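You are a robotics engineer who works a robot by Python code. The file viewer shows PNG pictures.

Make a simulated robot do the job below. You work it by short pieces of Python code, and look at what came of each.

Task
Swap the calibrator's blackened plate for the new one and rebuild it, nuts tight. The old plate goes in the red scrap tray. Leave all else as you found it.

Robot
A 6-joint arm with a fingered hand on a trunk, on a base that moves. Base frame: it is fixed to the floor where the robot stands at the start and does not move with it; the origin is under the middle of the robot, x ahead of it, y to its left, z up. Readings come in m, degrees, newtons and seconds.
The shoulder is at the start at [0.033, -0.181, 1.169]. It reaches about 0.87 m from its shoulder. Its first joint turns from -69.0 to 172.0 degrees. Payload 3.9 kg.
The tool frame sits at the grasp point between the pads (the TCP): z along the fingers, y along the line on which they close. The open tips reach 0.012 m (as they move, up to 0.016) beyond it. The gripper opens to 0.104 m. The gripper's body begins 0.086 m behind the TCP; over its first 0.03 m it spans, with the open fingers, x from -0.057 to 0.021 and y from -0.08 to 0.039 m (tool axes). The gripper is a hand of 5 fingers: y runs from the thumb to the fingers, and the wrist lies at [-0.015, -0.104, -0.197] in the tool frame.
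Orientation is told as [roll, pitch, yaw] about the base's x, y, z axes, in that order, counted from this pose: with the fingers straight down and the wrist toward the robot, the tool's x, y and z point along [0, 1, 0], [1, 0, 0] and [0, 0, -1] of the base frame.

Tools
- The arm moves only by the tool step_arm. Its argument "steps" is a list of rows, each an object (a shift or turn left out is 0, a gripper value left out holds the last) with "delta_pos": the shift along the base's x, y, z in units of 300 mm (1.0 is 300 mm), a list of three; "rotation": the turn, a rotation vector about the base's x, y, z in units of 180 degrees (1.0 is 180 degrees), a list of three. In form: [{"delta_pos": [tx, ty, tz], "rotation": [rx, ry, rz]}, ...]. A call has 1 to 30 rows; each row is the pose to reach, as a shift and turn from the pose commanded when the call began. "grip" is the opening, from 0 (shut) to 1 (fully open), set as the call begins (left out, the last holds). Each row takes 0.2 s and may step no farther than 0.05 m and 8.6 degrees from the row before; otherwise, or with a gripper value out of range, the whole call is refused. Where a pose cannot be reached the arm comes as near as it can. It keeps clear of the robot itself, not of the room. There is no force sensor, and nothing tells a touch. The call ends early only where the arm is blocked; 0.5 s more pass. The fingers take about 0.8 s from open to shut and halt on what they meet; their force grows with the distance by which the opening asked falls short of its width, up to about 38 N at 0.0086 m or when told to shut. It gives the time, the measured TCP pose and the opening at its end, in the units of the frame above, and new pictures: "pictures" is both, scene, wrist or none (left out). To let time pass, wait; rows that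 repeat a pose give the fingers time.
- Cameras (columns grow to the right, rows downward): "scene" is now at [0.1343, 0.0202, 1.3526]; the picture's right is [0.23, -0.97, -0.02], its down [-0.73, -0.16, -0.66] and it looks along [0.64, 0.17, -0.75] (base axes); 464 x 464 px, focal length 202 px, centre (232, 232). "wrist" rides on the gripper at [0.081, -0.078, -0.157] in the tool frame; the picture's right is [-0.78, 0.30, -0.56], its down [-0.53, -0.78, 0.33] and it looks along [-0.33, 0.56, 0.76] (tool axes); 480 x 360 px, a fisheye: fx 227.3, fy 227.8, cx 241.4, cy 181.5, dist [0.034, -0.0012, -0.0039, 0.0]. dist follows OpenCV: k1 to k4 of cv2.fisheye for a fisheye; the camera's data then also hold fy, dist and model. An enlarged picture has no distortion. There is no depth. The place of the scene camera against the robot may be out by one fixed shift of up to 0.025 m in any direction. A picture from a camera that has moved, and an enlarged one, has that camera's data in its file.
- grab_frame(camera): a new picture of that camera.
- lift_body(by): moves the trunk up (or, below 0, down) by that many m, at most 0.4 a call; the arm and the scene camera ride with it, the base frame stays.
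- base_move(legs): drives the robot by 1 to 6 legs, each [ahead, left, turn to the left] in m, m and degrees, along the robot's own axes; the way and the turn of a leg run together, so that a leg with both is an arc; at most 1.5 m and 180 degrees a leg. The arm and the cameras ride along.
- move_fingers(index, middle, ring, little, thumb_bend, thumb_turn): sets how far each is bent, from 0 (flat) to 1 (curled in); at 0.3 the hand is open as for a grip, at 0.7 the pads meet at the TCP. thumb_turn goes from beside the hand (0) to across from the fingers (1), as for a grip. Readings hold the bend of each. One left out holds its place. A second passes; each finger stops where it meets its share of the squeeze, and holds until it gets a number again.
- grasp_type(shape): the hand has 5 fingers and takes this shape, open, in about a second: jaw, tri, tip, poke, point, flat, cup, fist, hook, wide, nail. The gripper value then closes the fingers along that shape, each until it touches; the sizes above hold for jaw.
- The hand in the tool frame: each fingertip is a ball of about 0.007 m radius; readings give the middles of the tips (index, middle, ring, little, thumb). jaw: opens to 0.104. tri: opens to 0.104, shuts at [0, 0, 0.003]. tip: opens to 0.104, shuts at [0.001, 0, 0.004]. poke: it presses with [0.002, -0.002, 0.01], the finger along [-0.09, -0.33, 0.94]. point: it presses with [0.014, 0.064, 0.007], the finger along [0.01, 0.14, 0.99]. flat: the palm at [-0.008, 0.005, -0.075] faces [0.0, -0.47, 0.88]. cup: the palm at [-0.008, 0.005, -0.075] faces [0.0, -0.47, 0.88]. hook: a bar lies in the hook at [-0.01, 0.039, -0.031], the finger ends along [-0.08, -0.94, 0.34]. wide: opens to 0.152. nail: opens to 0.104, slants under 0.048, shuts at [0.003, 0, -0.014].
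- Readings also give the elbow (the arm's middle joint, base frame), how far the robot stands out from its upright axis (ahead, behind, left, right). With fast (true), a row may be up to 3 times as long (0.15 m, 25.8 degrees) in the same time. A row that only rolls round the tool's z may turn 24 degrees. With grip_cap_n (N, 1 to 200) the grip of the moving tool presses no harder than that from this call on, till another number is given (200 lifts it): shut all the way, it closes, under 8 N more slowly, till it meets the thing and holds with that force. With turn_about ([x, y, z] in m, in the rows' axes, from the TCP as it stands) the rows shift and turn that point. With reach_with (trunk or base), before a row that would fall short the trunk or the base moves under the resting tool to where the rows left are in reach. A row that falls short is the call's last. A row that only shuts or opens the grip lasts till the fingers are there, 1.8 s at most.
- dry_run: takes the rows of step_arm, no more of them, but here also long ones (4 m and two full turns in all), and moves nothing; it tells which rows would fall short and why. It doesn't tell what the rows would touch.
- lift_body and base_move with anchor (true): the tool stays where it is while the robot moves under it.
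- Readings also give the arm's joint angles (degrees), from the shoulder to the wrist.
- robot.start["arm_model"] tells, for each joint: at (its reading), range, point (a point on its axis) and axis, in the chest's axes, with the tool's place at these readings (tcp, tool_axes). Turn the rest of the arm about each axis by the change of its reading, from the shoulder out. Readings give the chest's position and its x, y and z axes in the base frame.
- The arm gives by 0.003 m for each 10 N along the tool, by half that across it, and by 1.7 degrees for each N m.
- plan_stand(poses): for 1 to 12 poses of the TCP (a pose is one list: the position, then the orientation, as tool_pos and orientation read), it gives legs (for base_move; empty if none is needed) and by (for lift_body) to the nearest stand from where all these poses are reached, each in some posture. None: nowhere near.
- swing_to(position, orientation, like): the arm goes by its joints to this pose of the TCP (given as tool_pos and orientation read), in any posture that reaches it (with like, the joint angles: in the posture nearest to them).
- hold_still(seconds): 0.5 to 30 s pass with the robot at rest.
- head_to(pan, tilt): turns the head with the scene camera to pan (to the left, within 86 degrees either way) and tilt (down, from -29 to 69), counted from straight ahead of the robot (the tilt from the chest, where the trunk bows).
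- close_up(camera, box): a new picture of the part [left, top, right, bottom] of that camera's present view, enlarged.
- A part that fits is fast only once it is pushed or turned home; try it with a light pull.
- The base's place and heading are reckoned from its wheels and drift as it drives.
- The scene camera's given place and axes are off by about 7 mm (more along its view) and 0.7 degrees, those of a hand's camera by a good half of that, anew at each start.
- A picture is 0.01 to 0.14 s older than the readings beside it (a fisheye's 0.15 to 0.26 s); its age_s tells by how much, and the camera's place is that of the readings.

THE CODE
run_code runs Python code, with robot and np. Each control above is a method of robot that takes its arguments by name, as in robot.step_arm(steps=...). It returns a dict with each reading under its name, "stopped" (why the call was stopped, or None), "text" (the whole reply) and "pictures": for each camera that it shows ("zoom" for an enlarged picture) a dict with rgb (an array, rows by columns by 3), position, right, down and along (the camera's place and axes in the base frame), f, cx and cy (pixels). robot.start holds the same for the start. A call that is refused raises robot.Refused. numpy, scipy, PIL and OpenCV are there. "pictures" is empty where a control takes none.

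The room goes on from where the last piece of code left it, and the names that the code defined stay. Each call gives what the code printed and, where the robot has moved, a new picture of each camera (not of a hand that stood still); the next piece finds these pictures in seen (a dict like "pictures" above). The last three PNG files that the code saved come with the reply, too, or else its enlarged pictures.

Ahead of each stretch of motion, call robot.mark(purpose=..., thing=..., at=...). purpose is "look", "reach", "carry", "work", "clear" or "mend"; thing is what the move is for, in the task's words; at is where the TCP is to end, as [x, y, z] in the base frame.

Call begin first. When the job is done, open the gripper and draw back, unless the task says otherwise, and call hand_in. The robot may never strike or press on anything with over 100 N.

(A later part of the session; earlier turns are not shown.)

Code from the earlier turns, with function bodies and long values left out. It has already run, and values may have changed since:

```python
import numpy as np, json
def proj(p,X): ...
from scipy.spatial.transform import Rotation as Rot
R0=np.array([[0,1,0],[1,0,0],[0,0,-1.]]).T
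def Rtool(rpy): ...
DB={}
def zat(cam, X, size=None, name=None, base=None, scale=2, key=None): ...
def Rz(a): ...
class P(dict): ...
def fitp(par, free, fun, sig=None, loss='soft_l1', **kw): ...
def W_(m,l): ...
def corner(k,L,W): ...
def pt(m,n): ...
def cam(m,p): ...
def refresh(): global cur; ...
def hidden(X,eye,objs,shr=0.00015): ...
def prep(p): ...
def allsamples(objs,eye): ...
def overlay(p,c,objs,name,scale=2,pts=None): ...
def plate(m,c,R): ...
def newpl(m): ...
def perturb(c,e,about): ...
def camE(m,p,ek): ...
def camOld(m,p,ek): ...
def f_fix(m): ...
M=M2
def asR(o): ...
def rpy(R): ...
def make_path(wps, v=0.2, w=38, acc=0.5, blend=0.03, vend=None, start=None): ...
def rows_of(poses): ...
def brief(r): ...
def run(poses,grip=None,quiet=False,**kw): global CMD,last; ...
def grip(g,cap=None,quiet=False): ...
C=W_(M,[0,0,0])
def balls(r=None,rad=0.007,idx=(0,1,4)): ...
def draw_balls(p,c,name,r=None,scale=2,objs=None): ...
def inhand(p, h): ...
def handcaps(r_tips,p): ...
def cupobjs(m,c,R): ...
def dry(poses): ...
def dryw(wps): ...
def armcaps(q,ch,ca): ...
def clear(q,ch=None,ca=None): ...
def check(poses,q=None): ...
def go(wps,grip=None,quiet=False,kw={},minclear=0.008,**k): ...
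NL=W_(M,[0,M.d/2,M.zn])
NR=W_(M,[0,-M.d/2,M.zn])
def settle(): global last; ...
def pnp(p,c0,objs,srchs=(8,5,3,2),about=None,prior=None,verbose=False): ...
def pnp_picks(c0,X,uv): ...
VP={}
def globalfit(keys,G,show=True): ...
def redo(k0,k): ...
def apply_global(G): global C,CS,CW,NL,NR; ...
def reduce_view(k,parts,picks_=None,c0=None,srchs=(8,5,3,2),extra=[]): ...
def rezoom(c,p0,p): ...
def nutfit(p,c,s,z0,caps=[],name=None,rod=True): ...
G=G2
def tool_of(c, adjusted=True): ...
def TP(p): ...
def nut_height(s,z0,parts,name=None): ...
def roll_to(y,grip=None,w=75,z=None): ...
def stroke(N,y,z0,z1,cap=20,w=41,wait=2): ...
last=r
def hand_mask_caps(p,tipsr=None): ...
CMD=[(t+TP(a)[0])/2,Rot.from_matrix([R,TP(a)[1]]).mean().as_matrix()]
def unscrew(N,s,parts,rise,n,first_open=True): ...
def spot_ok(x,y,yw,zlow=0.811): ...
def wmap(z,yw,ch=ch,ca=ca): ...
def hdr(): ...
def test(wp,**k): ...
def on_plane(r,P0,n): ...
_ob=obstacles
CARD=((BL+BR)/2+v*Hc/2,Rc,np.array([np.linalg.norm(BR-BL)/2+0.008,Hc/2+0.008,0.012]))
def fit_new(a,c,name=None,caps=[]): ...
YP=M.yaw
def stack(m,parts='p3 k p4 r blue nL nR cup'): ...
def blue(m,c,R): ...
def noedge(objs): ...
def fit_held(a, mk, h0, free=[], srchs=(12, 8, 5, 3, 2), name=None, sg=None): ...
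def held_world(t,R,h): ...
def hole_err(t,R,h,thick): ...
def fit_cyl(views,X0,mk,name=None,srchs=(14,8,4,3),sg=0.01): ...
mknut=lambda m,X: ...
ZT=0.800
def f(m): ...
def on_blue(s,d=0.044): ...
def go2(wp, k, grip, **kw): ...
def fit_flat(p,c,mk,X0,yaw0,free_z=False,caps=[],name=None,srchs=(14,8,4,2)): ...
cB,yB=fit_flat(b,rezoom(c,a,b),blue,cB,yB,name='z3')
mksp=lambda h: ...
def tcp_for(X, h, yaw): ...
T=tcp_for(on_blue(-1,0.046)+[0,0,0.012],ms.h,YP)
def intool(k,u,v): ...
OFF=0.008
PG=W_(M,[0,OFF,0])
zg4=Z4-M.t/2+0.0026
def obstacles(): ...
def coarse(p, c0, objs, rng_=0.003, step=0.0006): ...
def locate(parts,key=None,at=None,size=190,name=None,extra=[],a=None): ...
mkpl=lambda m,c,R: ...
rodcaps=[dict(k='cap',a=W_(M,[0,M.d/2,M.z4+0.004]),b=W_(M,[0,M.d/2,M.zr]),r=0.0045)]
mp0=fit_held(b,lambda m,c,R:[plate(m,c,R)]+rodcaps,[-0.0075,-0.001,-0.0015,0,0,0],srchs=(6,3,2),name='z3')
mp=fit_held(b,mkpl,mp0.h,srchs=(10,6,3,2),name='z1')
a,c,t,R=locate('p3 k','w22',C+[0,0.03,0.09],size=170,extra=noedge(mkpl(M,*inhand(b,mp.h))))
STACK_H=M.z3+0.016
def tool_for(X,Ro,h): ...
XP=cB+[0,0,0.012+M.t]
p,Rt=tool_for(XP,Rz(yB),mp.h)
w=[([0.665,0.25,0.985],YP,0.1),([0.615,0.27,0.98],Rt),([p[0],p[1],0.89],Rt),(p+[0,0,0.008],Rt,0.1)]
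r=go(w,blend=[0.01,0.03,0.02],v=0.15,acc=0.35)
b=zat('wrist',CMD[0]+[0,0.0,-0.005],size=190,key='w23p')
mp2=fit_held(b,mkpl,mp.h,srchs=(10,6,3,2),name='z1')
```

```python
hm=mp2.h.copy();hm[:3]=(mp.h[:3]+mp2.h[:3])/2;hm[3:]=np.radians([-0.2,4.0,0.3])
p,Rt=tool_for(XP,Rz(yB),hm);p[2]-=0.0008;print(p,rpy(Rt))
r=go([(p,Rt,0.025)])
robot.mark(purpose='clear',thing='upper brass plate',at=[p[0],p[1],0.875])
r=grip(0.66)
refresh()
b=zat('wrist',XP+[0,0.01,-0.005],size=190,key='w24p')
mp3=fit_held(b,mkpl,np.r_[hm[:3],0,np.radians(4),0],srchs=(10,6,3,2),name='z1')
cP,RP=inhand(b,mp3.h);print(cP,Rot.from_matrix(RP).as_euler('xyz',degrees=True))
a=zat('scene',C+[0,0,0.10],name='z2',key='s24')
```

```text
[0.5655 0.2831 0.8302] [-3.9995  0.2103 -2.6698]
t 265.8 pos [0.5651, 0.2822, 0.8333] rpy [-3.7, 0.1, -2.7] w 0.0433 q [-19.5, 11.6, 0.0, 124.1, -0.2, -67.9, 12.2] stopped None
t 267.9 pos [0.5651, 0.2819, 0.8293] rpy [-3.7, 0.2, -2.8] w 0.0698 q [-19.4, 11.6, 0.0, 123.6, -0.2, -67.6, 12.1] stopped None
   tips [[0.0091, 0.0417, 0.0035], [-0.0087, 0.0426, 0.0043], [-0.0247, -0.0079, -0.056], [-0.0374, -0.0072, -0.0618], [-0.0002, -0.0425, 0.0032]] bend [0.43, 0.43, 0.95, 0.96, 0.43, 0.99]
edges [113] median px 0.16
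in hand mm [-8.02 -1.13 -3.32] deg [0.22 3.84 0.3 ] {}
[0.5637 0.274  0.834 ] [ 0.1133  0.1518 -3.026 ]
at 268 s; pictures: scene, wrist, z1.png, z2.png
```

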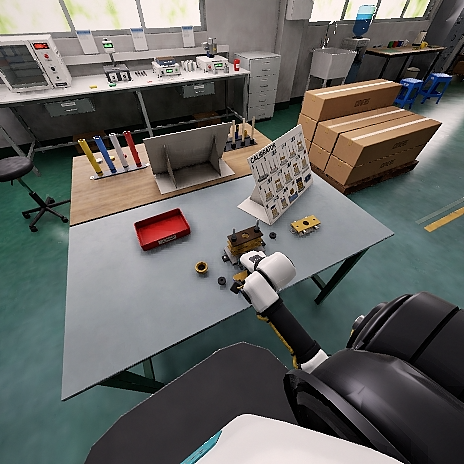

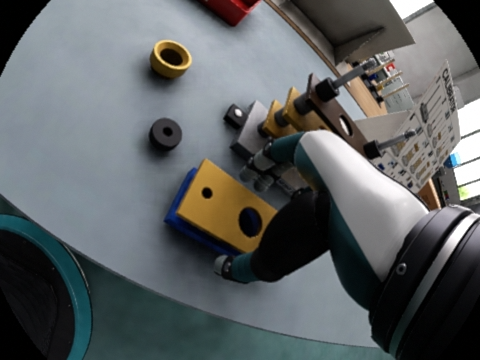

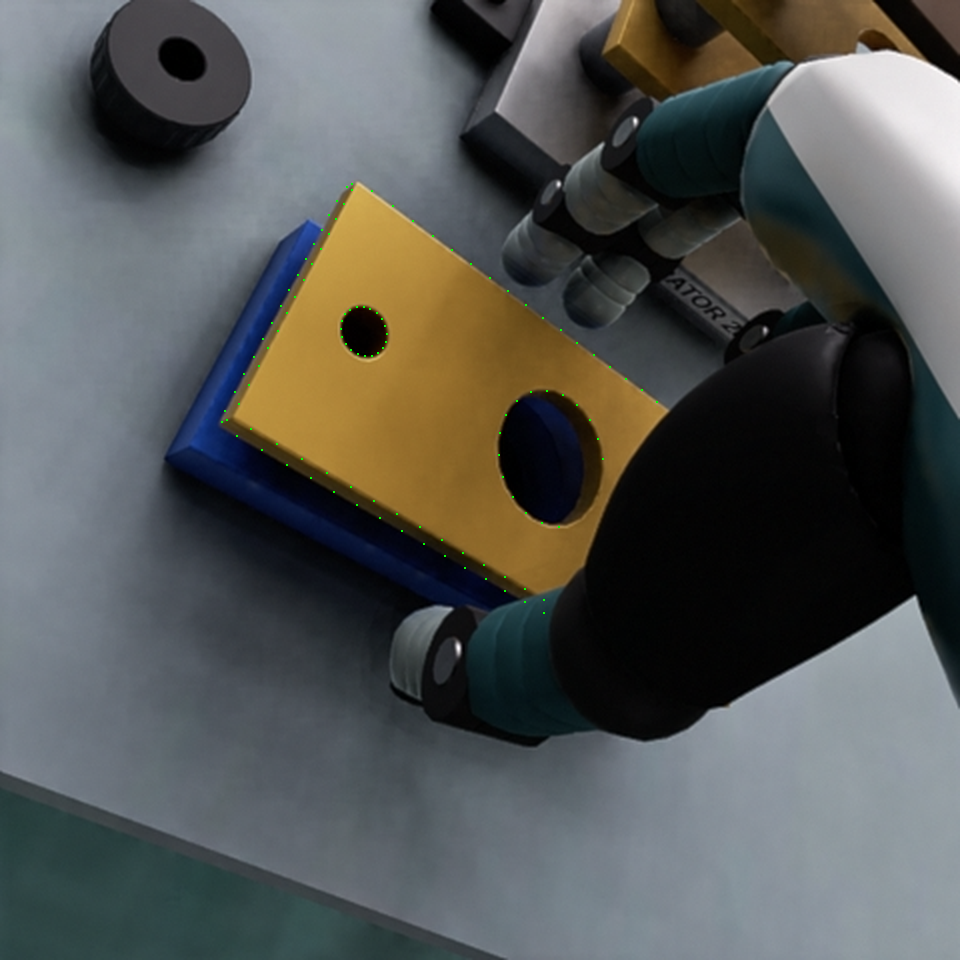

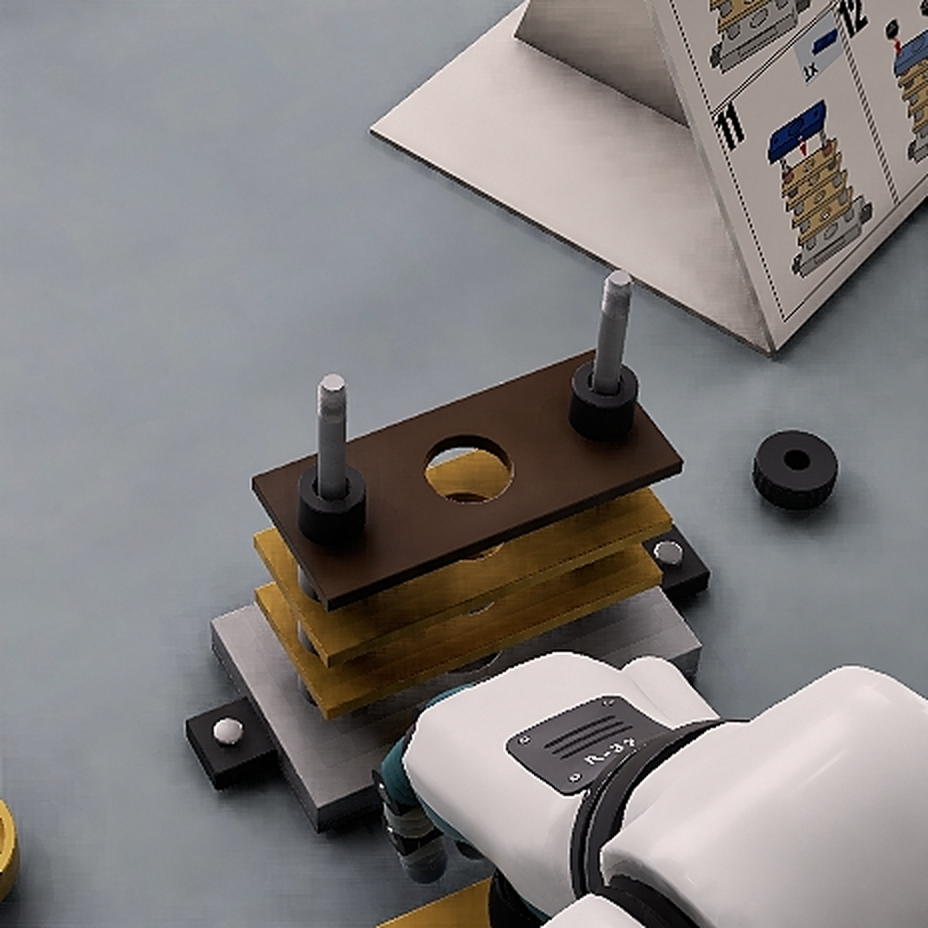

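```python
cP=np.array([0.5638,0.2743,0.8325]);yP=-3.0
Z3=M.zt+M.z3;zk=Z3+0.0128
KL_SPOT=np.array([0.612,0.105]);KR_SPOT=np.array([0.628,0.045]);KY=22
def to_right(N,S,z): return [([N[0],N[1],0.984],YP),([0.69,0.15,0.985],10),([0.665,(S[1]+0.10)/2,0.90],KY),([S[0],S[1],0.85],KY),([S[0],S[1],z+0.012],KY),([S[0],S[1],z],KY,0.03)]
pre=[([p[0],p[1],0.89],YP),([0.62,0.28,0.985],YP)]
for N,S in ((NL,KL_SPOT),(NR,KR_SPOT)): print(test(pre+to_right(N,S,0.813),blend=0.02))
robot.mark(purpose='reach',thing='left black spacer',at=[NL[0],NL[1],zk])
r=go2(pre+[([NL[0],NL[1],0.985],YP),([NL[0],NL[1],0.935],YP,0.1),([NL[0],NL[1],zk],YP,0.05)],3,0.34,blend=[0.03,0.03,0.012,0.003])
r=grip(0,cap=8)
refresh()
a,c,t,R=locate('p3 k','w25',NL-[0,0.02,0.07],size=170)
b=zat('wrist',NL-[0,0,0.04],size=100,name='z2')
b=zat('wrist',cP,size=130);cP,yP=fit_flat(b,rezoom(c,a,b),plate,cP,yP,free_z=True,name='z3',srchs=(8,4,2))
```

```text
('every row is in reach', {'margin': 8.5, 'maxstep': 14.1, 'n': 18, 'q': [-16.0, 57.0, 0.0, 96.0, 68.0, -41.0, -21.0], 'stack': (0.04, 'palm'), 'table': (0.056, 'palm'), 'card': (0.082, 'palm'), 'rodL': (0.058, 'palm'), 'rodR': (0.052, 'palm')})
('every row is in reach', {'margin': 8.5, 'maxstep': 12.7, 'n': 18, 'q': [-7.0, 57.0, 0.0, 81.0, 80.0, -46.0, -37.0], 'stack': (0.04, 'palm'), 'table': (0.056, 'palm'), 'card': (0.082, 'palm'), 'rodL': (0.058, 'palm'), 'rodR': (0.067, 'palm')})
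t 271.5 pos [0.6843, 0.2784, 0.9136] rpy [0.1, -0.1, -2.8] w 0.0355 q [5.6, 15.5, 0.0, 116.2, 9.6, -83.9, 11.9] stopped None
t 273.1 pos [0.6844, 0.2782, 0.9138] rpy [0.1, -0.1, -2.8] w 0.0127 q [5.6, 15.5, 0.0, 116.2, 9.6, -83.9, 11.9] stopped None
   tips [[0.0096, 0.0131, 0.0041], [-0.0086, 0.0111, 0.0037], [-0.0251, -0.0075, -0.0566], [-0.0359, -0.0088, -0.0614], [-0.0002, -0.0159, 0.0037]] bend [0.65, 0.67, 0.95, 0.96, 0.64, 1.0]
pnp n 254 med 0.24 shift mm [ 0.22 -0.03 -0.44] deg [-0.08  0.02  0.01]
tool by stack [0.6833 0.278  0.9128] [ 0.    0.01 -2.76] | by camera reading [0.6833 0.2778 0.9135] [ 0.08  0.   -2.78] | cmd [0.6825 0.2792 0.9132] [ 0.    0.   -2.83]
edges [180] median px 0.45
flat [0.5639 0.2754] 0.8332 -2.98
at 273 s; pictures: scene, wrist, z2.png, z3.png
```

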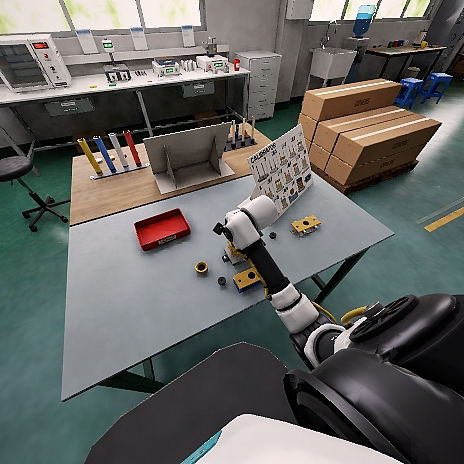

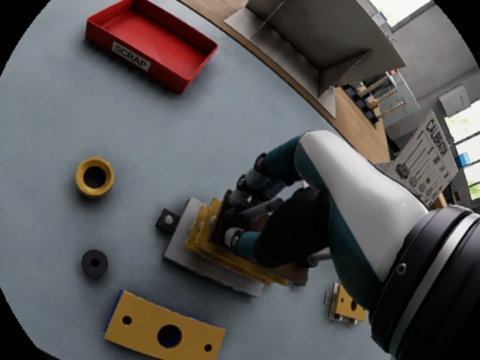

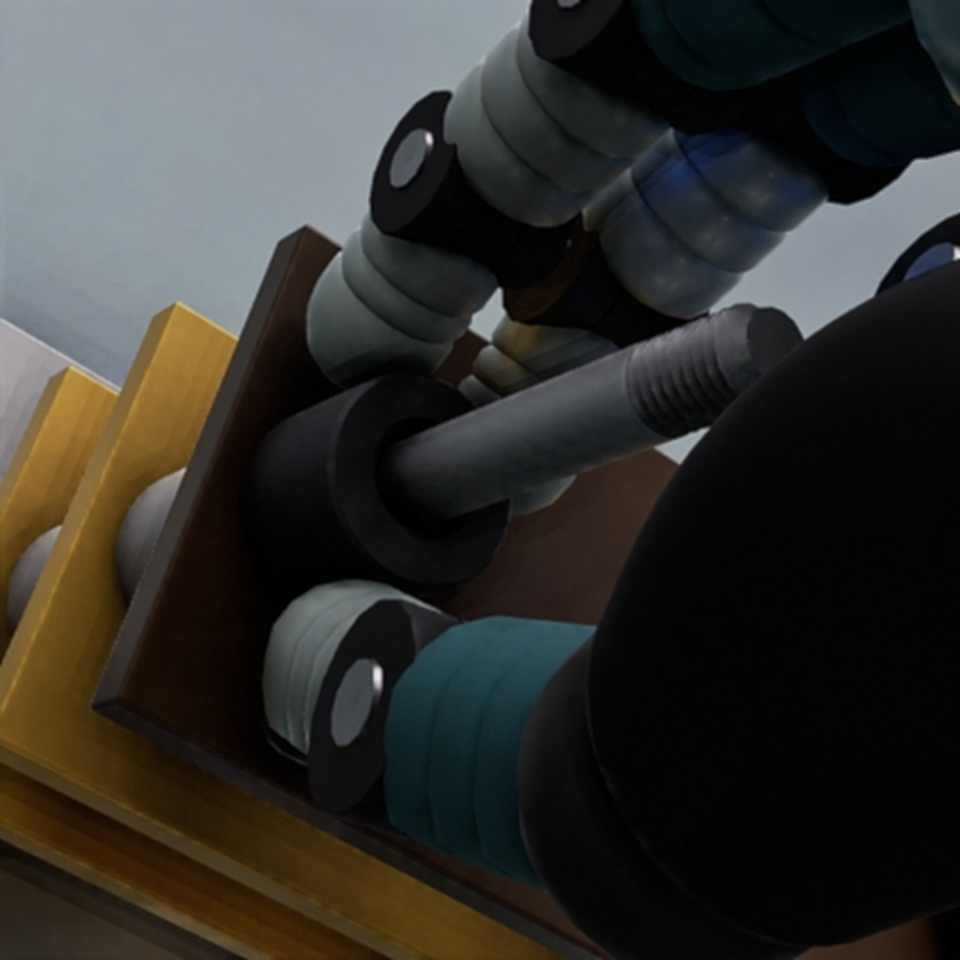

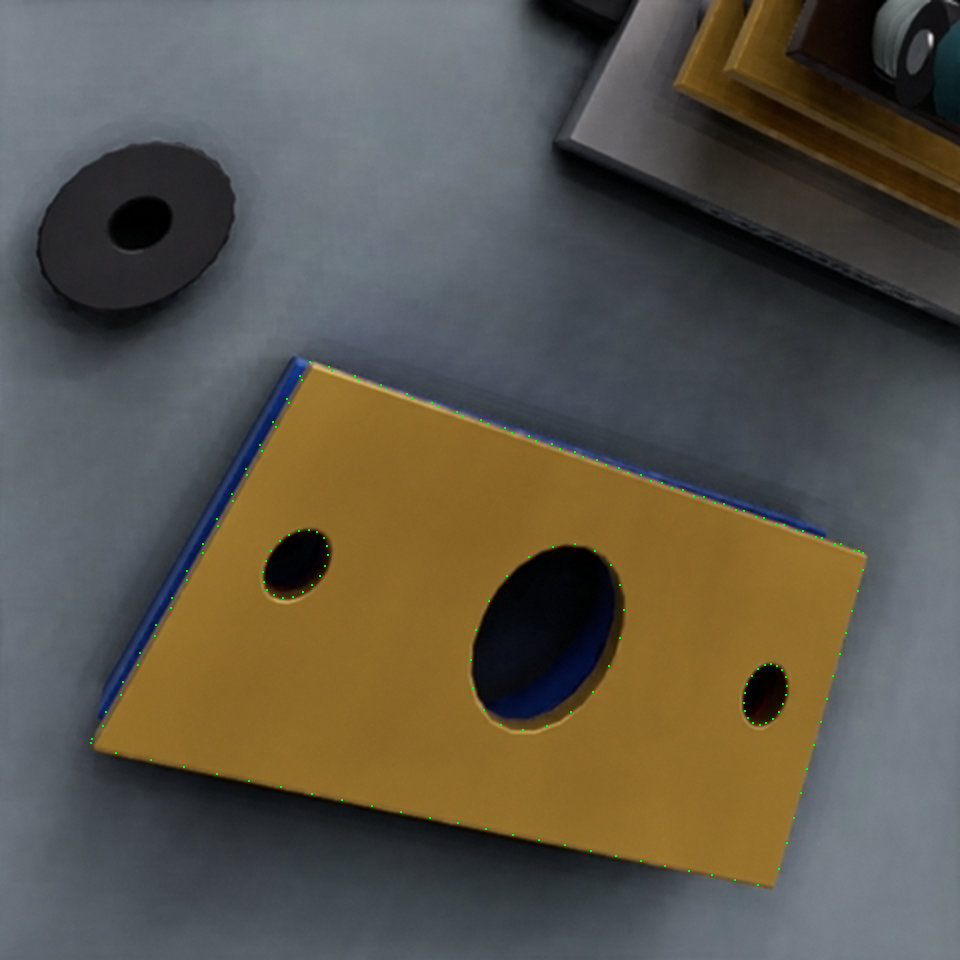

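```python
def park_black(N,S,label,name):
    robot.mark(purpose='carry',thing=label,at=[S[0],S[1],0.813])
    r=go([([N[0],N[1],0.975],YP,0.06),([N[0],N[1],0.985],YP,0.08)]);print(r['fingertips'])
    refresh();b=zat('wrist',CMD[0],size=80)
    ms=fit_held(b,mksp(0.016),[0,0.0,-0.003,0,0,0],name=name,sg=np.r_[0.003,0.003,0.0007,0.15,0.15,0.001])
    assert np.abs(ms.h[:2]).max()<0.004 and np.abs(np.degrees(ms.h[3:])).max()<6
    z=ZT+0.016+ms.h[2]+0.0002
    r=go(to_right(N,S,z)[1:],blend=[0.03,0.03,0.015,0.004])
    robot.mark(purpose='clear',thing=label,at=[S[0],S[1],0.85])
    r=grip(0.34);refresh()
    return ms.h
hkL=park_black(NL,KL_SPOT,'left black spacer','z1')
b=zat('wrist',np.r_[KL_SPOT,0.81],size=140,name='z2',key='wkL')
```

```text
t 274.9 pos [0.6824, 0.2784, 0.9851] rpy [0.1, -0.1, -2.8] w 0.0113 q [12.0, 18.3, 0.0, 123.3, 13.0, -96.9, 14.3] stopped None
[[0.008, 0.0126, 0.0042], [-0.0088, 0.0104, 0.002], [-0.0249, -0.0039, -0.0657], [-0.0364, -0.0046, -0.0716], [0.0008, -0.0144, 0.0025]]
edges [60] median px 0.27
in hand mm [ 1.68  0.39 -2.72] deg [ 1.78 -2.3  -0.  ] {}
t 277.7 pos [0.6114, 0.1041, 0.813] rpy [0.0, -0.1, 22.0] w 0.0118 q [-17.7, 58.1, 0.0, 97.2, 67.9, -39.7, -19.2] stopped None
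t 279.2 pos [0.6113, 0.1041, 0.8126] rpy [0.0, -0.1, 22.0] w 0.0356 q [-17.7, 58.0, 0.0, 97.2, 67.8, -39.7, -19.2] stopped None
   tips [[0.0096, 0.0241, 0.0042], [-0.0091, 0.0233, 0.0046], [-0.0251, -0.0063, -0.0562], [-0.0371, -0.0085, -0.0628], [0.0003, -0.0264, 0.0035]] bend [0.56, 0.57, 0.96, 0.97, 0.56, 1.0]
at 279 s; pictures: scene, wrist, z1.png, z2.png
```

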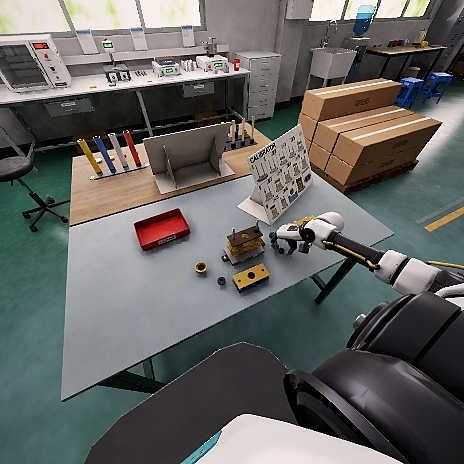

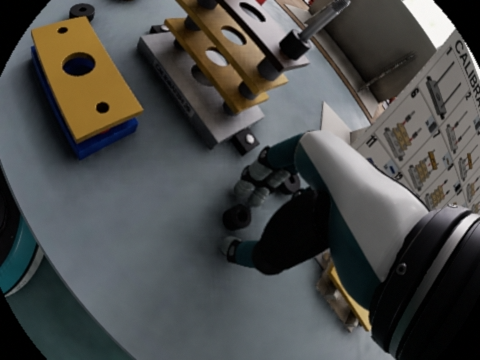

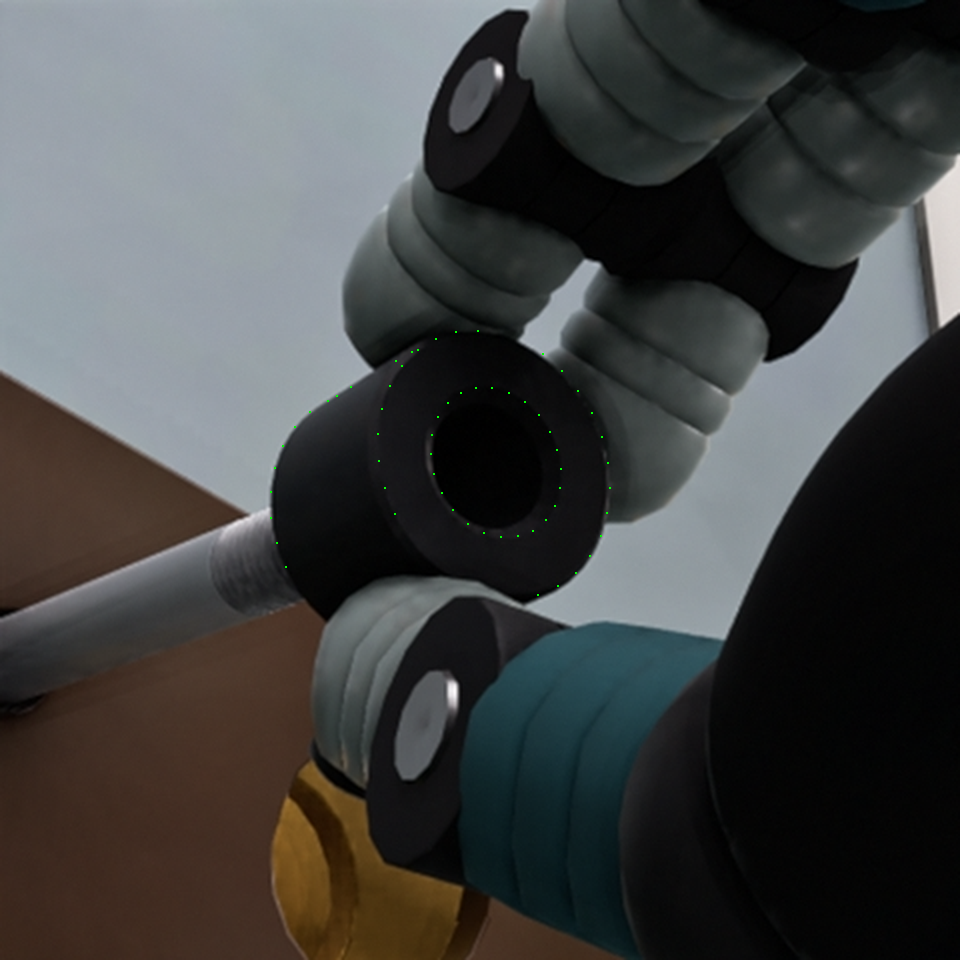

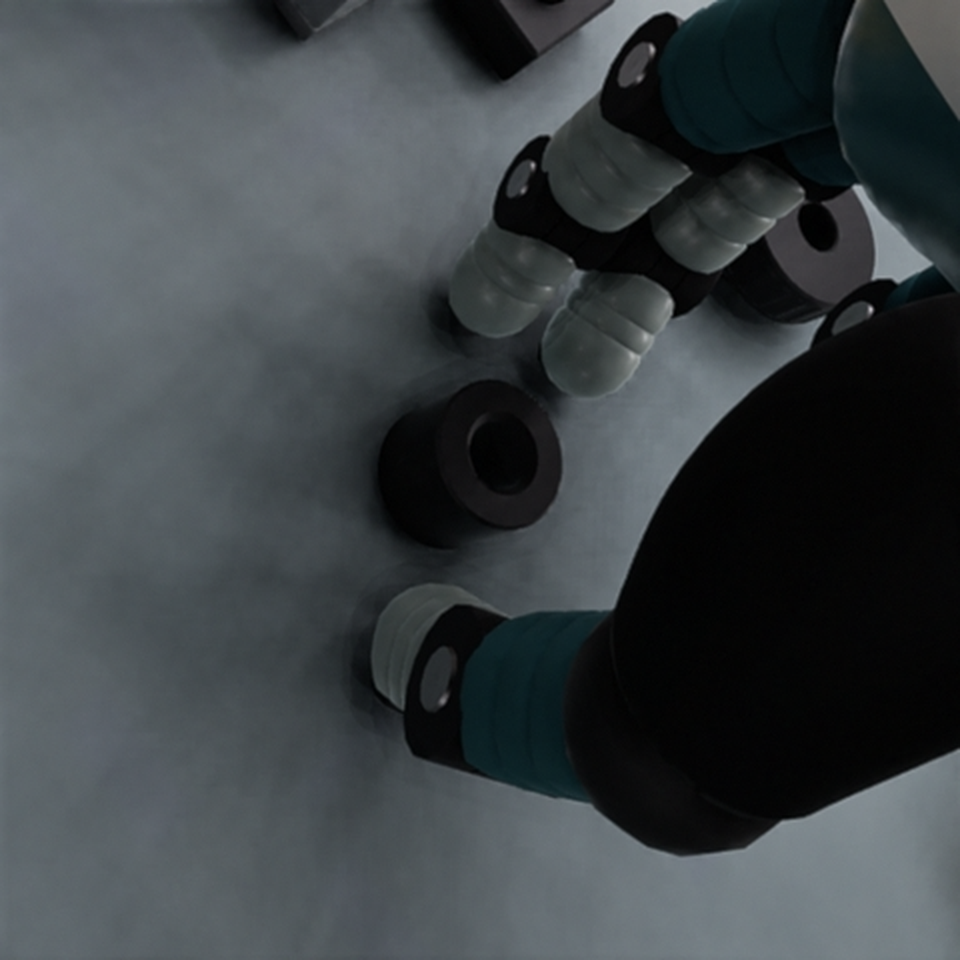

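```python
def from_right(S): return [([S[0],S[1],0.85],KY),([0.665,(S[1]+0.10)/2,0.90],KY),([0.69,0.14,0.987],8)]
robot.mark(purpose='reach',thing='right black spacer',at=[NR[0],NR[1],zk])
r=go(from_right(KL_SPOT)+[([NR[0],NR[1],0.986],YP),([NR[0],NR[1],0.935],YP,0.1),([NR[0],NR[1],zk],YP,0.05)],blend=[0.012,0.03,0.02,0.010,0.003])
r=grip(0,cap=8)
refresh();b=zat('wrist',NR-[0,0,0.04],size=100,name='z3')
tp_=np.array(last['fingertips']);assert 0.024<tp_[:2,1].mean()-tp_[4,1]<0.031
hkR=park_black(NR,KR_SPOT,'right black spacer','z1')
b=zat('wrist',np.r_[KR_SPOT,0.81]+[0,0.02,0],size=180,name='z2',key='wkR')
STACK_H=M.z3
```

```text
t 282.3 pos [0.6776, 0.1863, 0.9141] rpy [0.2, 0.1, -2.3] w 0.0356 q [-1.3, 40.2, 0.0, 113.3, 29.0, -70.9, 21.3] stopped None
t 283.8 pos [0.6775, 0.1864, 0.9138] rpy [0.2, 0.0, -2.3] w 0.0115 q [-1.3, 40.3, 0.0, 113.4, 29.0, -71.0, 21.4] stopped None
   tips [[0.0088, 0.0129, 0.0051], [-0.0088, 0.0127, 0.0035], [-0.0257, -0.0077, -0.0576], [-0.0358, -0.0085, -0.0641], [-0.0006, -0.0148, 0.0031]] bend [0.64, 0.66, 0.97, 0.98, 0.65, 1.0]
t 285.8 pos [0.6772, 0.1847, 0.9857] rpy [0.4, -0.1, -2.8] w 0.0116 q [0.9, 51.0, 0.0, 120.8, 36.8, -76.7, 29.9] stopped None
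[[0.0087, 0.0128, 0.0039], [-0.0093, 0.0126, 0.003], [-0.0248, -0.0037, -0.0661], [-0.0361, -0.0059, -0.0709], [-0.0006, -0.0148, 0.0031]]
edges [57] median px 0.20
in hand mm [ 0.93  1.09 -2.64] deg [0.46 0.63 0.  ] {}
t 288.3 pos [0.6276, 0.0446, 0.8148] rpy [0.5, 0.1, 21.9] w 0.0115 q [-8.3, 58.4, 0.0, 83.3, 80.3, -45.3, -35.2] stopped None
t 289.9 pos [0.6277, 0.0444, 0.815] rpy [0.3, 0.0, 22.0] w 0.0348 q [-8.4, 58.4, 0.0, 83.3, 80.2, -45.2, -35.1] stopped None
   tips [[0.0074, 0.0255, 0.0041], [-0.0076, 0.0251, 0.0038], [-0.0247, -0.0068, -0.0544], [-0.0369, -0.0082, -0.0634], [-0.0004, -0.026, 0.004]] bend [0.56, 0.56, 0.95, 0.97, 0.57, 1.0]
at 290 s; pictures: scene, wrist, z3.png, z1.png, z2.png
```

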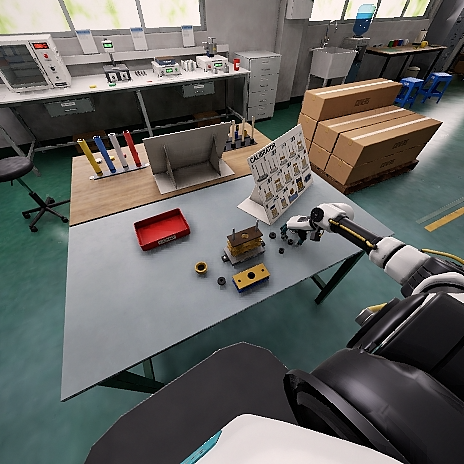

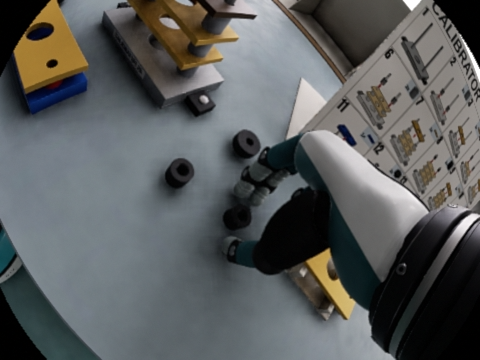

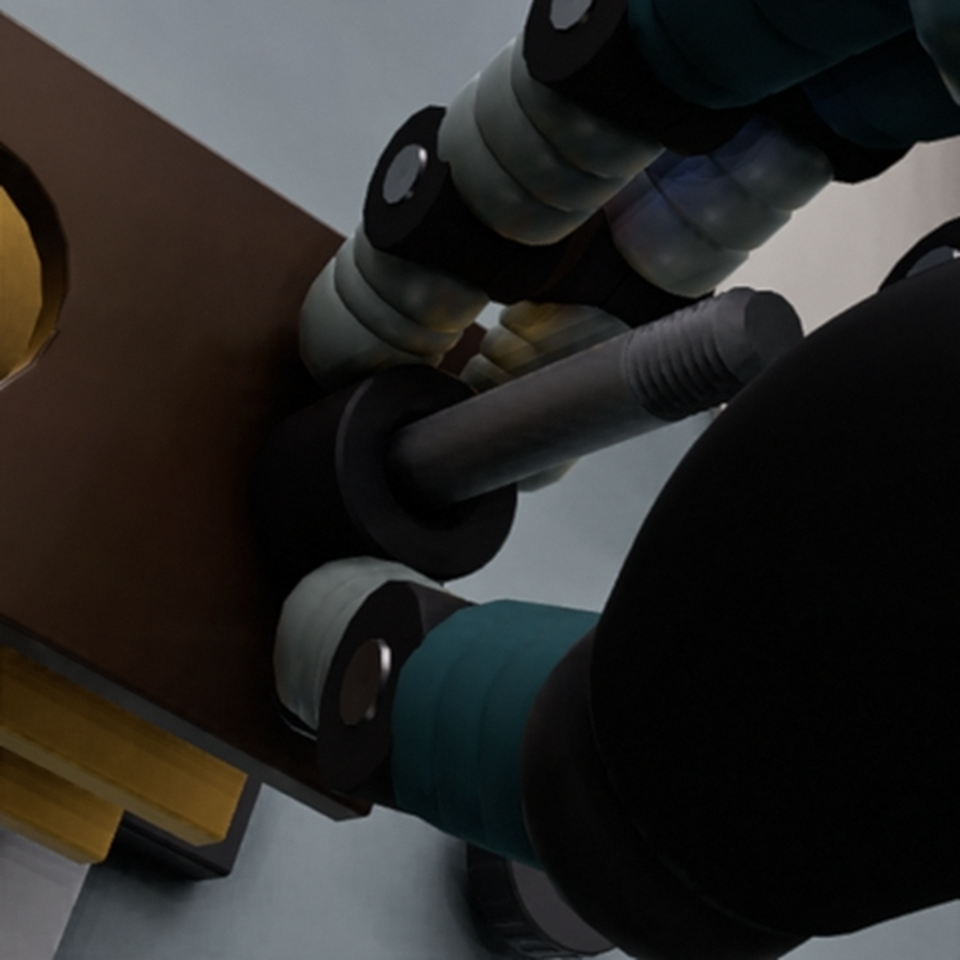

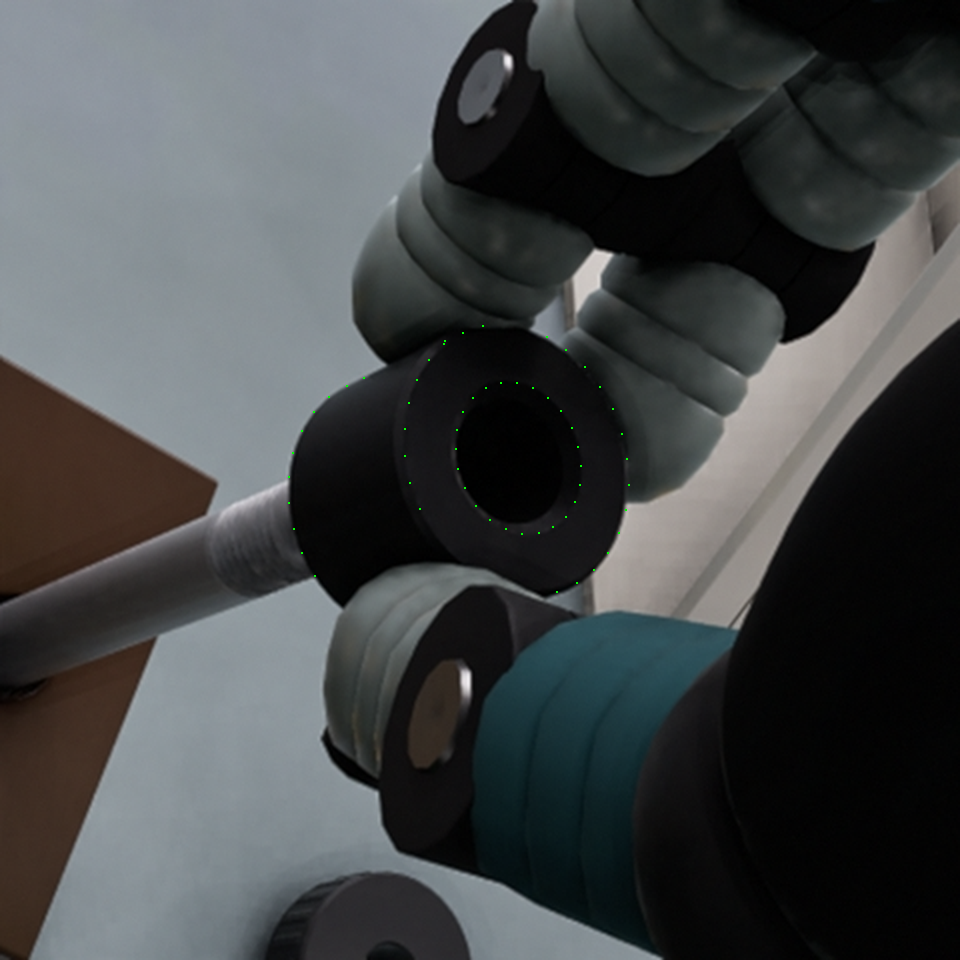

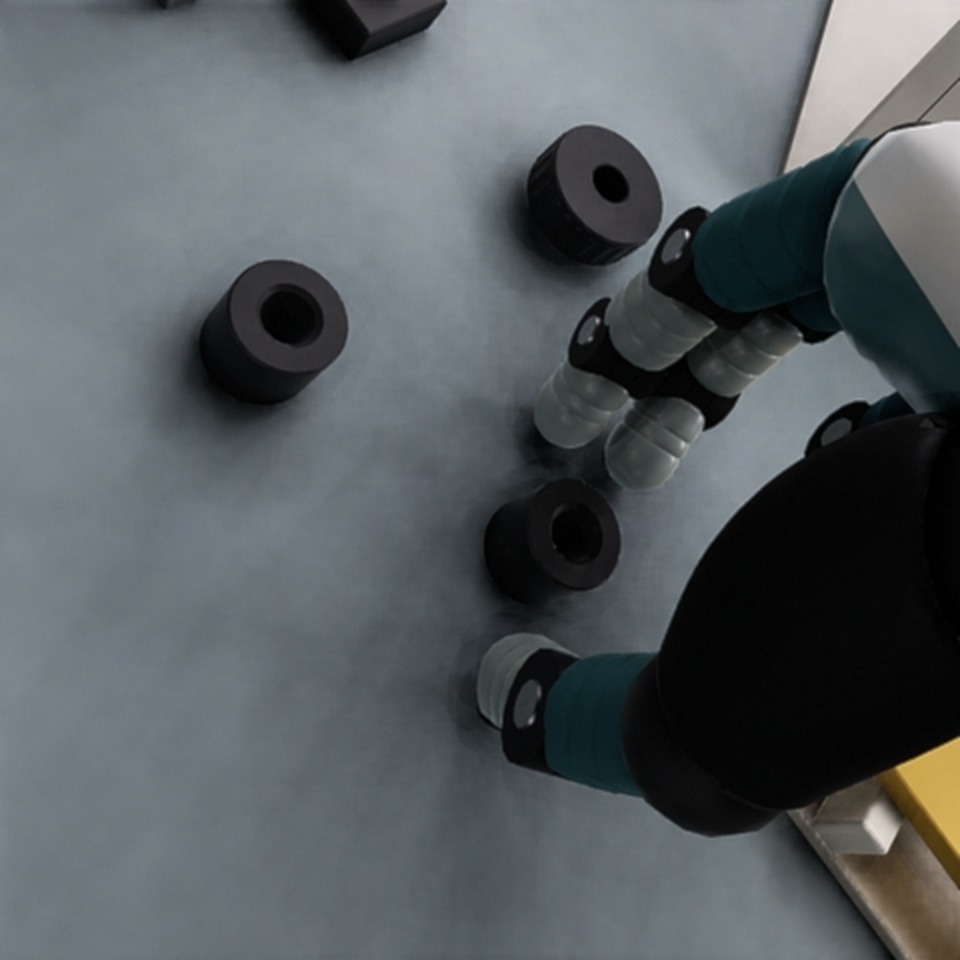

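```python
s_=zat('scene',[0.95,0.505,0.82],name='z1',key='sT');cT=cam(M,s_)
s2_=zat('scene',C+[0,0,0.09],name='z2',key='s26')
print(robot.plan_stand(poses=[[0.945,0.505,0.815,0,0,0]])['text'])
for yw in (-3,15,30):
  for pit in (0,-8):
    print(yw,pit,robot.dry_run(steps=rows_of([(np.array([0.69,0.14,0.98]),asR(8)),(np.array([0.72,0.26,0.98]),asR(yw)),(np.array([0.935,0.495,0.815]),Rtool([0,pit,yw]))]))['text'].split('\n')[0][:260])
```

```text
legs: [[0.075, 0.0, 0.0], [0.0, 0.0, 15.0]]
by: -0.1
-3 0 would fall short: row 3 (row 3: joint 3 at its end (1 is at the shoulder); short by 0.031 m and 0.0 degrees; the last pose is in reach with the trunk moved by -0.15 m; with reach_with the robot looks for a place from which the rows are in reach)
-3 -8 would fall short: row 3 (row 3: joint 3 at its end (1 is at the shoulder); short by 0.012 m and 0.0 degrees; the last pose is in reach with the trunk moved by -0.1 m; with reach_with the robot looks for a place from which the rows are in reach)
15 0 would fall short: row 3 (row 3: the arm is stretched; short by 0.033 m and 0.0 degrees; the last pose is in reach with the trunk moved by -0.15 m; with reach_with the robot looks for a place from which the rows are in reach)
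15 -8 would fall short: row 3 (row 3: the arm is stretched; short by 0.013 m and 0.0 degrees; the last pose is in reach with the trunk moved by -0.1 m; with reach_with the robot looks for a place from which the rows are in reach)
30 0 would fall short: row 3 (row 3: the arm is stretched; short by 0.045 m and 0.0 degrees; the last pose is in reach with the trunk moved by -0.2 m; with reach_with the robot looks for a place from which the rows are in reach)
30 -8 would fall short: row 3 (row 3: the arm is stretched; short by 0.026 m and 1.0 degrees; the last pose is in reach with the trunk moved by -0.15 m; with reach_with the robot looks for a place from which the rows are in reach)
at 290 s; pictures: scene, wrist, z1.png, z2.png
```

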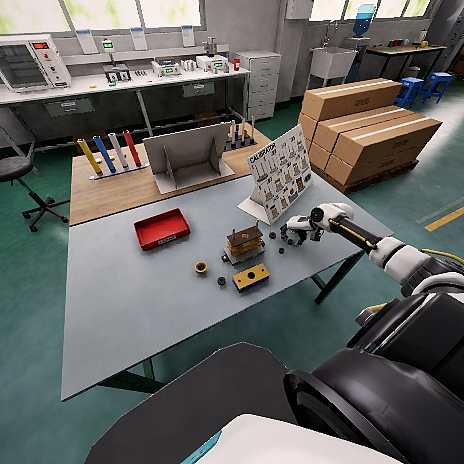

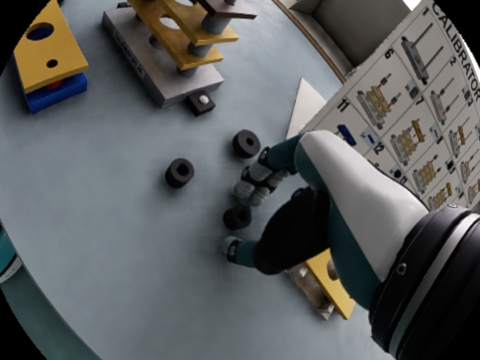

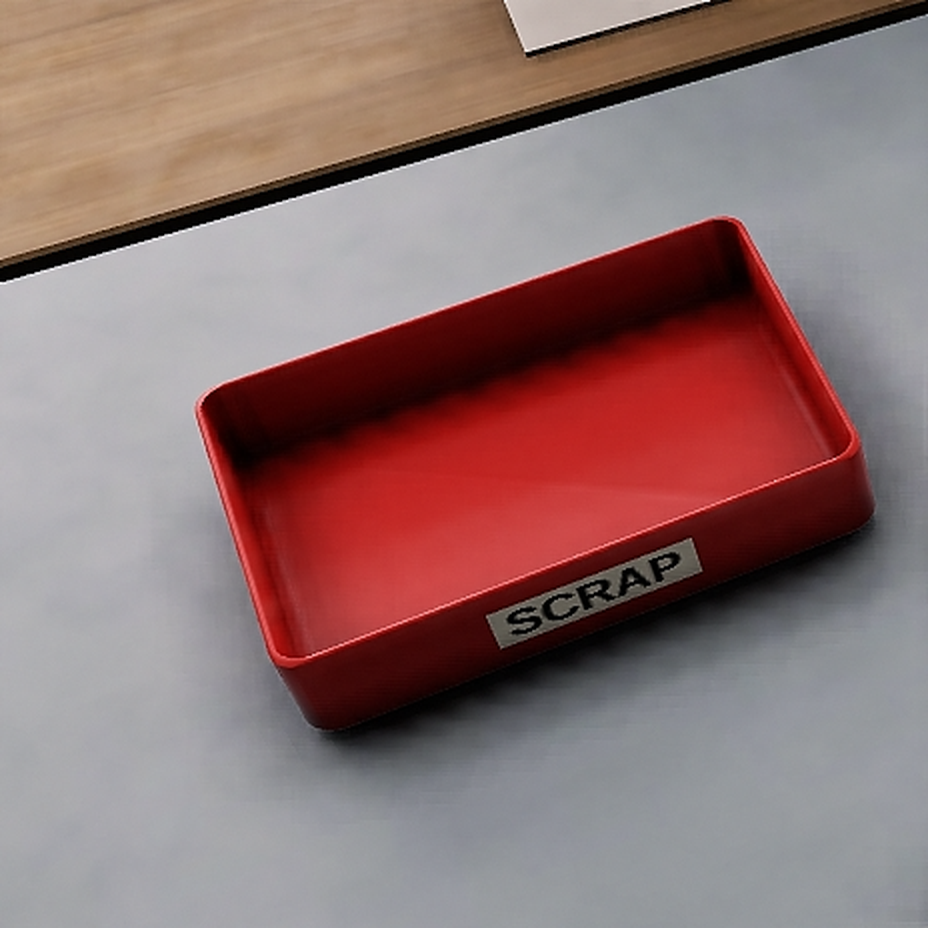

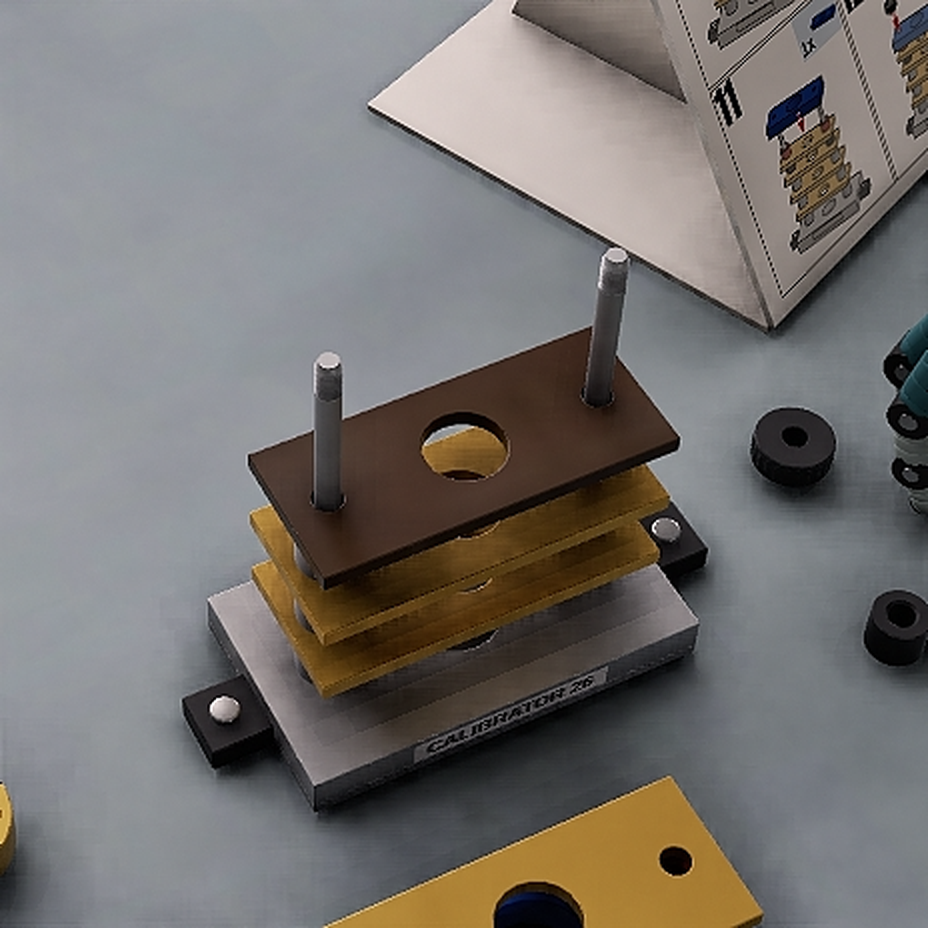

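```python
m=P(tx=0.95,ty=0.5,tyaw=0.,tW=0.135,tL=0.2,tH=0.04)
tk={('F','L',1):(277,672),('F','R',1):(865,450),('B','R',1):(733,208),('B','L',1):(191,394),('F','L',0):(316,737),('F','R',0):(880,518)}
def tpts(m): return np.array([np.array([m.tx,m.ty,ZT])+Rz(m.tyaw)@np.r_[corner(k[:2],m.tL,m.tW),k[2]*m.tH] for k in tk])
TRAY,s=fitp(m,list(m),lambda m:(proj(cT,tpts(m))-np.array(list(tk.values()))/2).ravel());print(TRAY,s.fun.round(1))
OFF=0.007;PG=W_(M,[0,OFF,0]);zg3=Z3-M.t/2+0.0032
robot.mark(purpose='reach',thing='blackened plate',at=[PG[0],PG[1],zg3])
w=from_right(KR_SPOT)+[([PG[0],PG[1],0.987],YP),([PG[0],PG[1],0.93],YP,0.1),([PG[0],PG[1],zg3],YP,0.05)]
print(test(w,blend=[0.012,0.03,0.03,0.010,0.003]))
r=go2(w,4,0.66,blend=[0.012,0.03,0.03,0.010,0.003])
r=grip(0,cap=30)
refresh()
a,c,t,R=locate('p3','w27',C+[0,0.03,0.07],size=170,name='z1')
b=zat('wrist',C+[0,0.0,0.097],size=170,key='w27q')
rodcaps=[dict(k='cap',a=W_(M,[0,M.d/2,M.z3+0.004]),b=W_(M,[0,M.d/2,M.zr]),r=0.0045)]
mp0=fit_held(b,lambda m,c,R:[plate(m,c,R)]+rodcaps,[-0.007,-0.001,-0.001,0,0,0],srchs=(6,3,2),name='z3')
```

```text
{'tx': 0.9408513773759068, 'ty': 0.48067742937615526, 'tyaw': -0.3189701971968726, 'tW': 0.1402624749092227, 'tL': 0.20003874506578015, 'tH': 0.03646938400570961} [ 0.3 -0.1 -0.1 -0.2 -0.3  0.8  0.  -0.5 -0.4  0.3  0.5 -0.1]
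('every row is in reach', {'margin': 22.1, 'maxstep': 14.5, 'n': 15, 'q': [3.0, 24.0, 0.0, 113.0, 17.0, -77.0, 15.0], 'stack': (0.044, 'palm'), 'table': (0.068, 'palm'), 'card': (0.082, 'palm'), 'rodL': (0.017, 'palm'), 'rodR': (-0.001, 'palm')})
t 293.8 pos [0.6805, 0.2391, 0.9004] rpy [0.2, -0.2, -2.6] w 0.0695 q [2.1, 25.1, 0.0, 114.3, 17.1, -77.6, 15.6] stopped None
t 295.4 pos [0.6806, 0.239, 0.9003] rpy [0.2, -0.2, -2.6] w 0.0457 q [2.1, 25.1, 0.0, 114.3, 17.1, -77.6, 15.7] stopped None
   tips [[0.0084, 0.0308, 0.0047], [-0.0088, 0.0306, 0.0039], [-0.0253, -0.0073, -0.0583], [-0.0363, -0.008, -0.0637], [0.0006, -0.0304, 0.0025]] bend [0.52, 0.52, 0.97, 0.97, 0.52, 1.0]
pnp n 287 med 0.39 shift mm [ 0.2   0.08 -0.42] deg [ 0.02  0.1  -0.01]
tool by stack [0.6804 0.2386 0.9003] [ 0.08 -0.   -2.68] | by camera reading [0.6804 0.2388 0.9007] [ 0.06 -0.1  -2.68] | cmd [0.6806 0.24   0.9006] [ 0.    0.   -2.83]
edges [97] median px 0.19
in hand mm [-5.46 -0.67 -1.23] deg [ 0.23 -0.56  0.43] {}
at 295 s; pictures: scene, wrist, z1.png, z3.png
```

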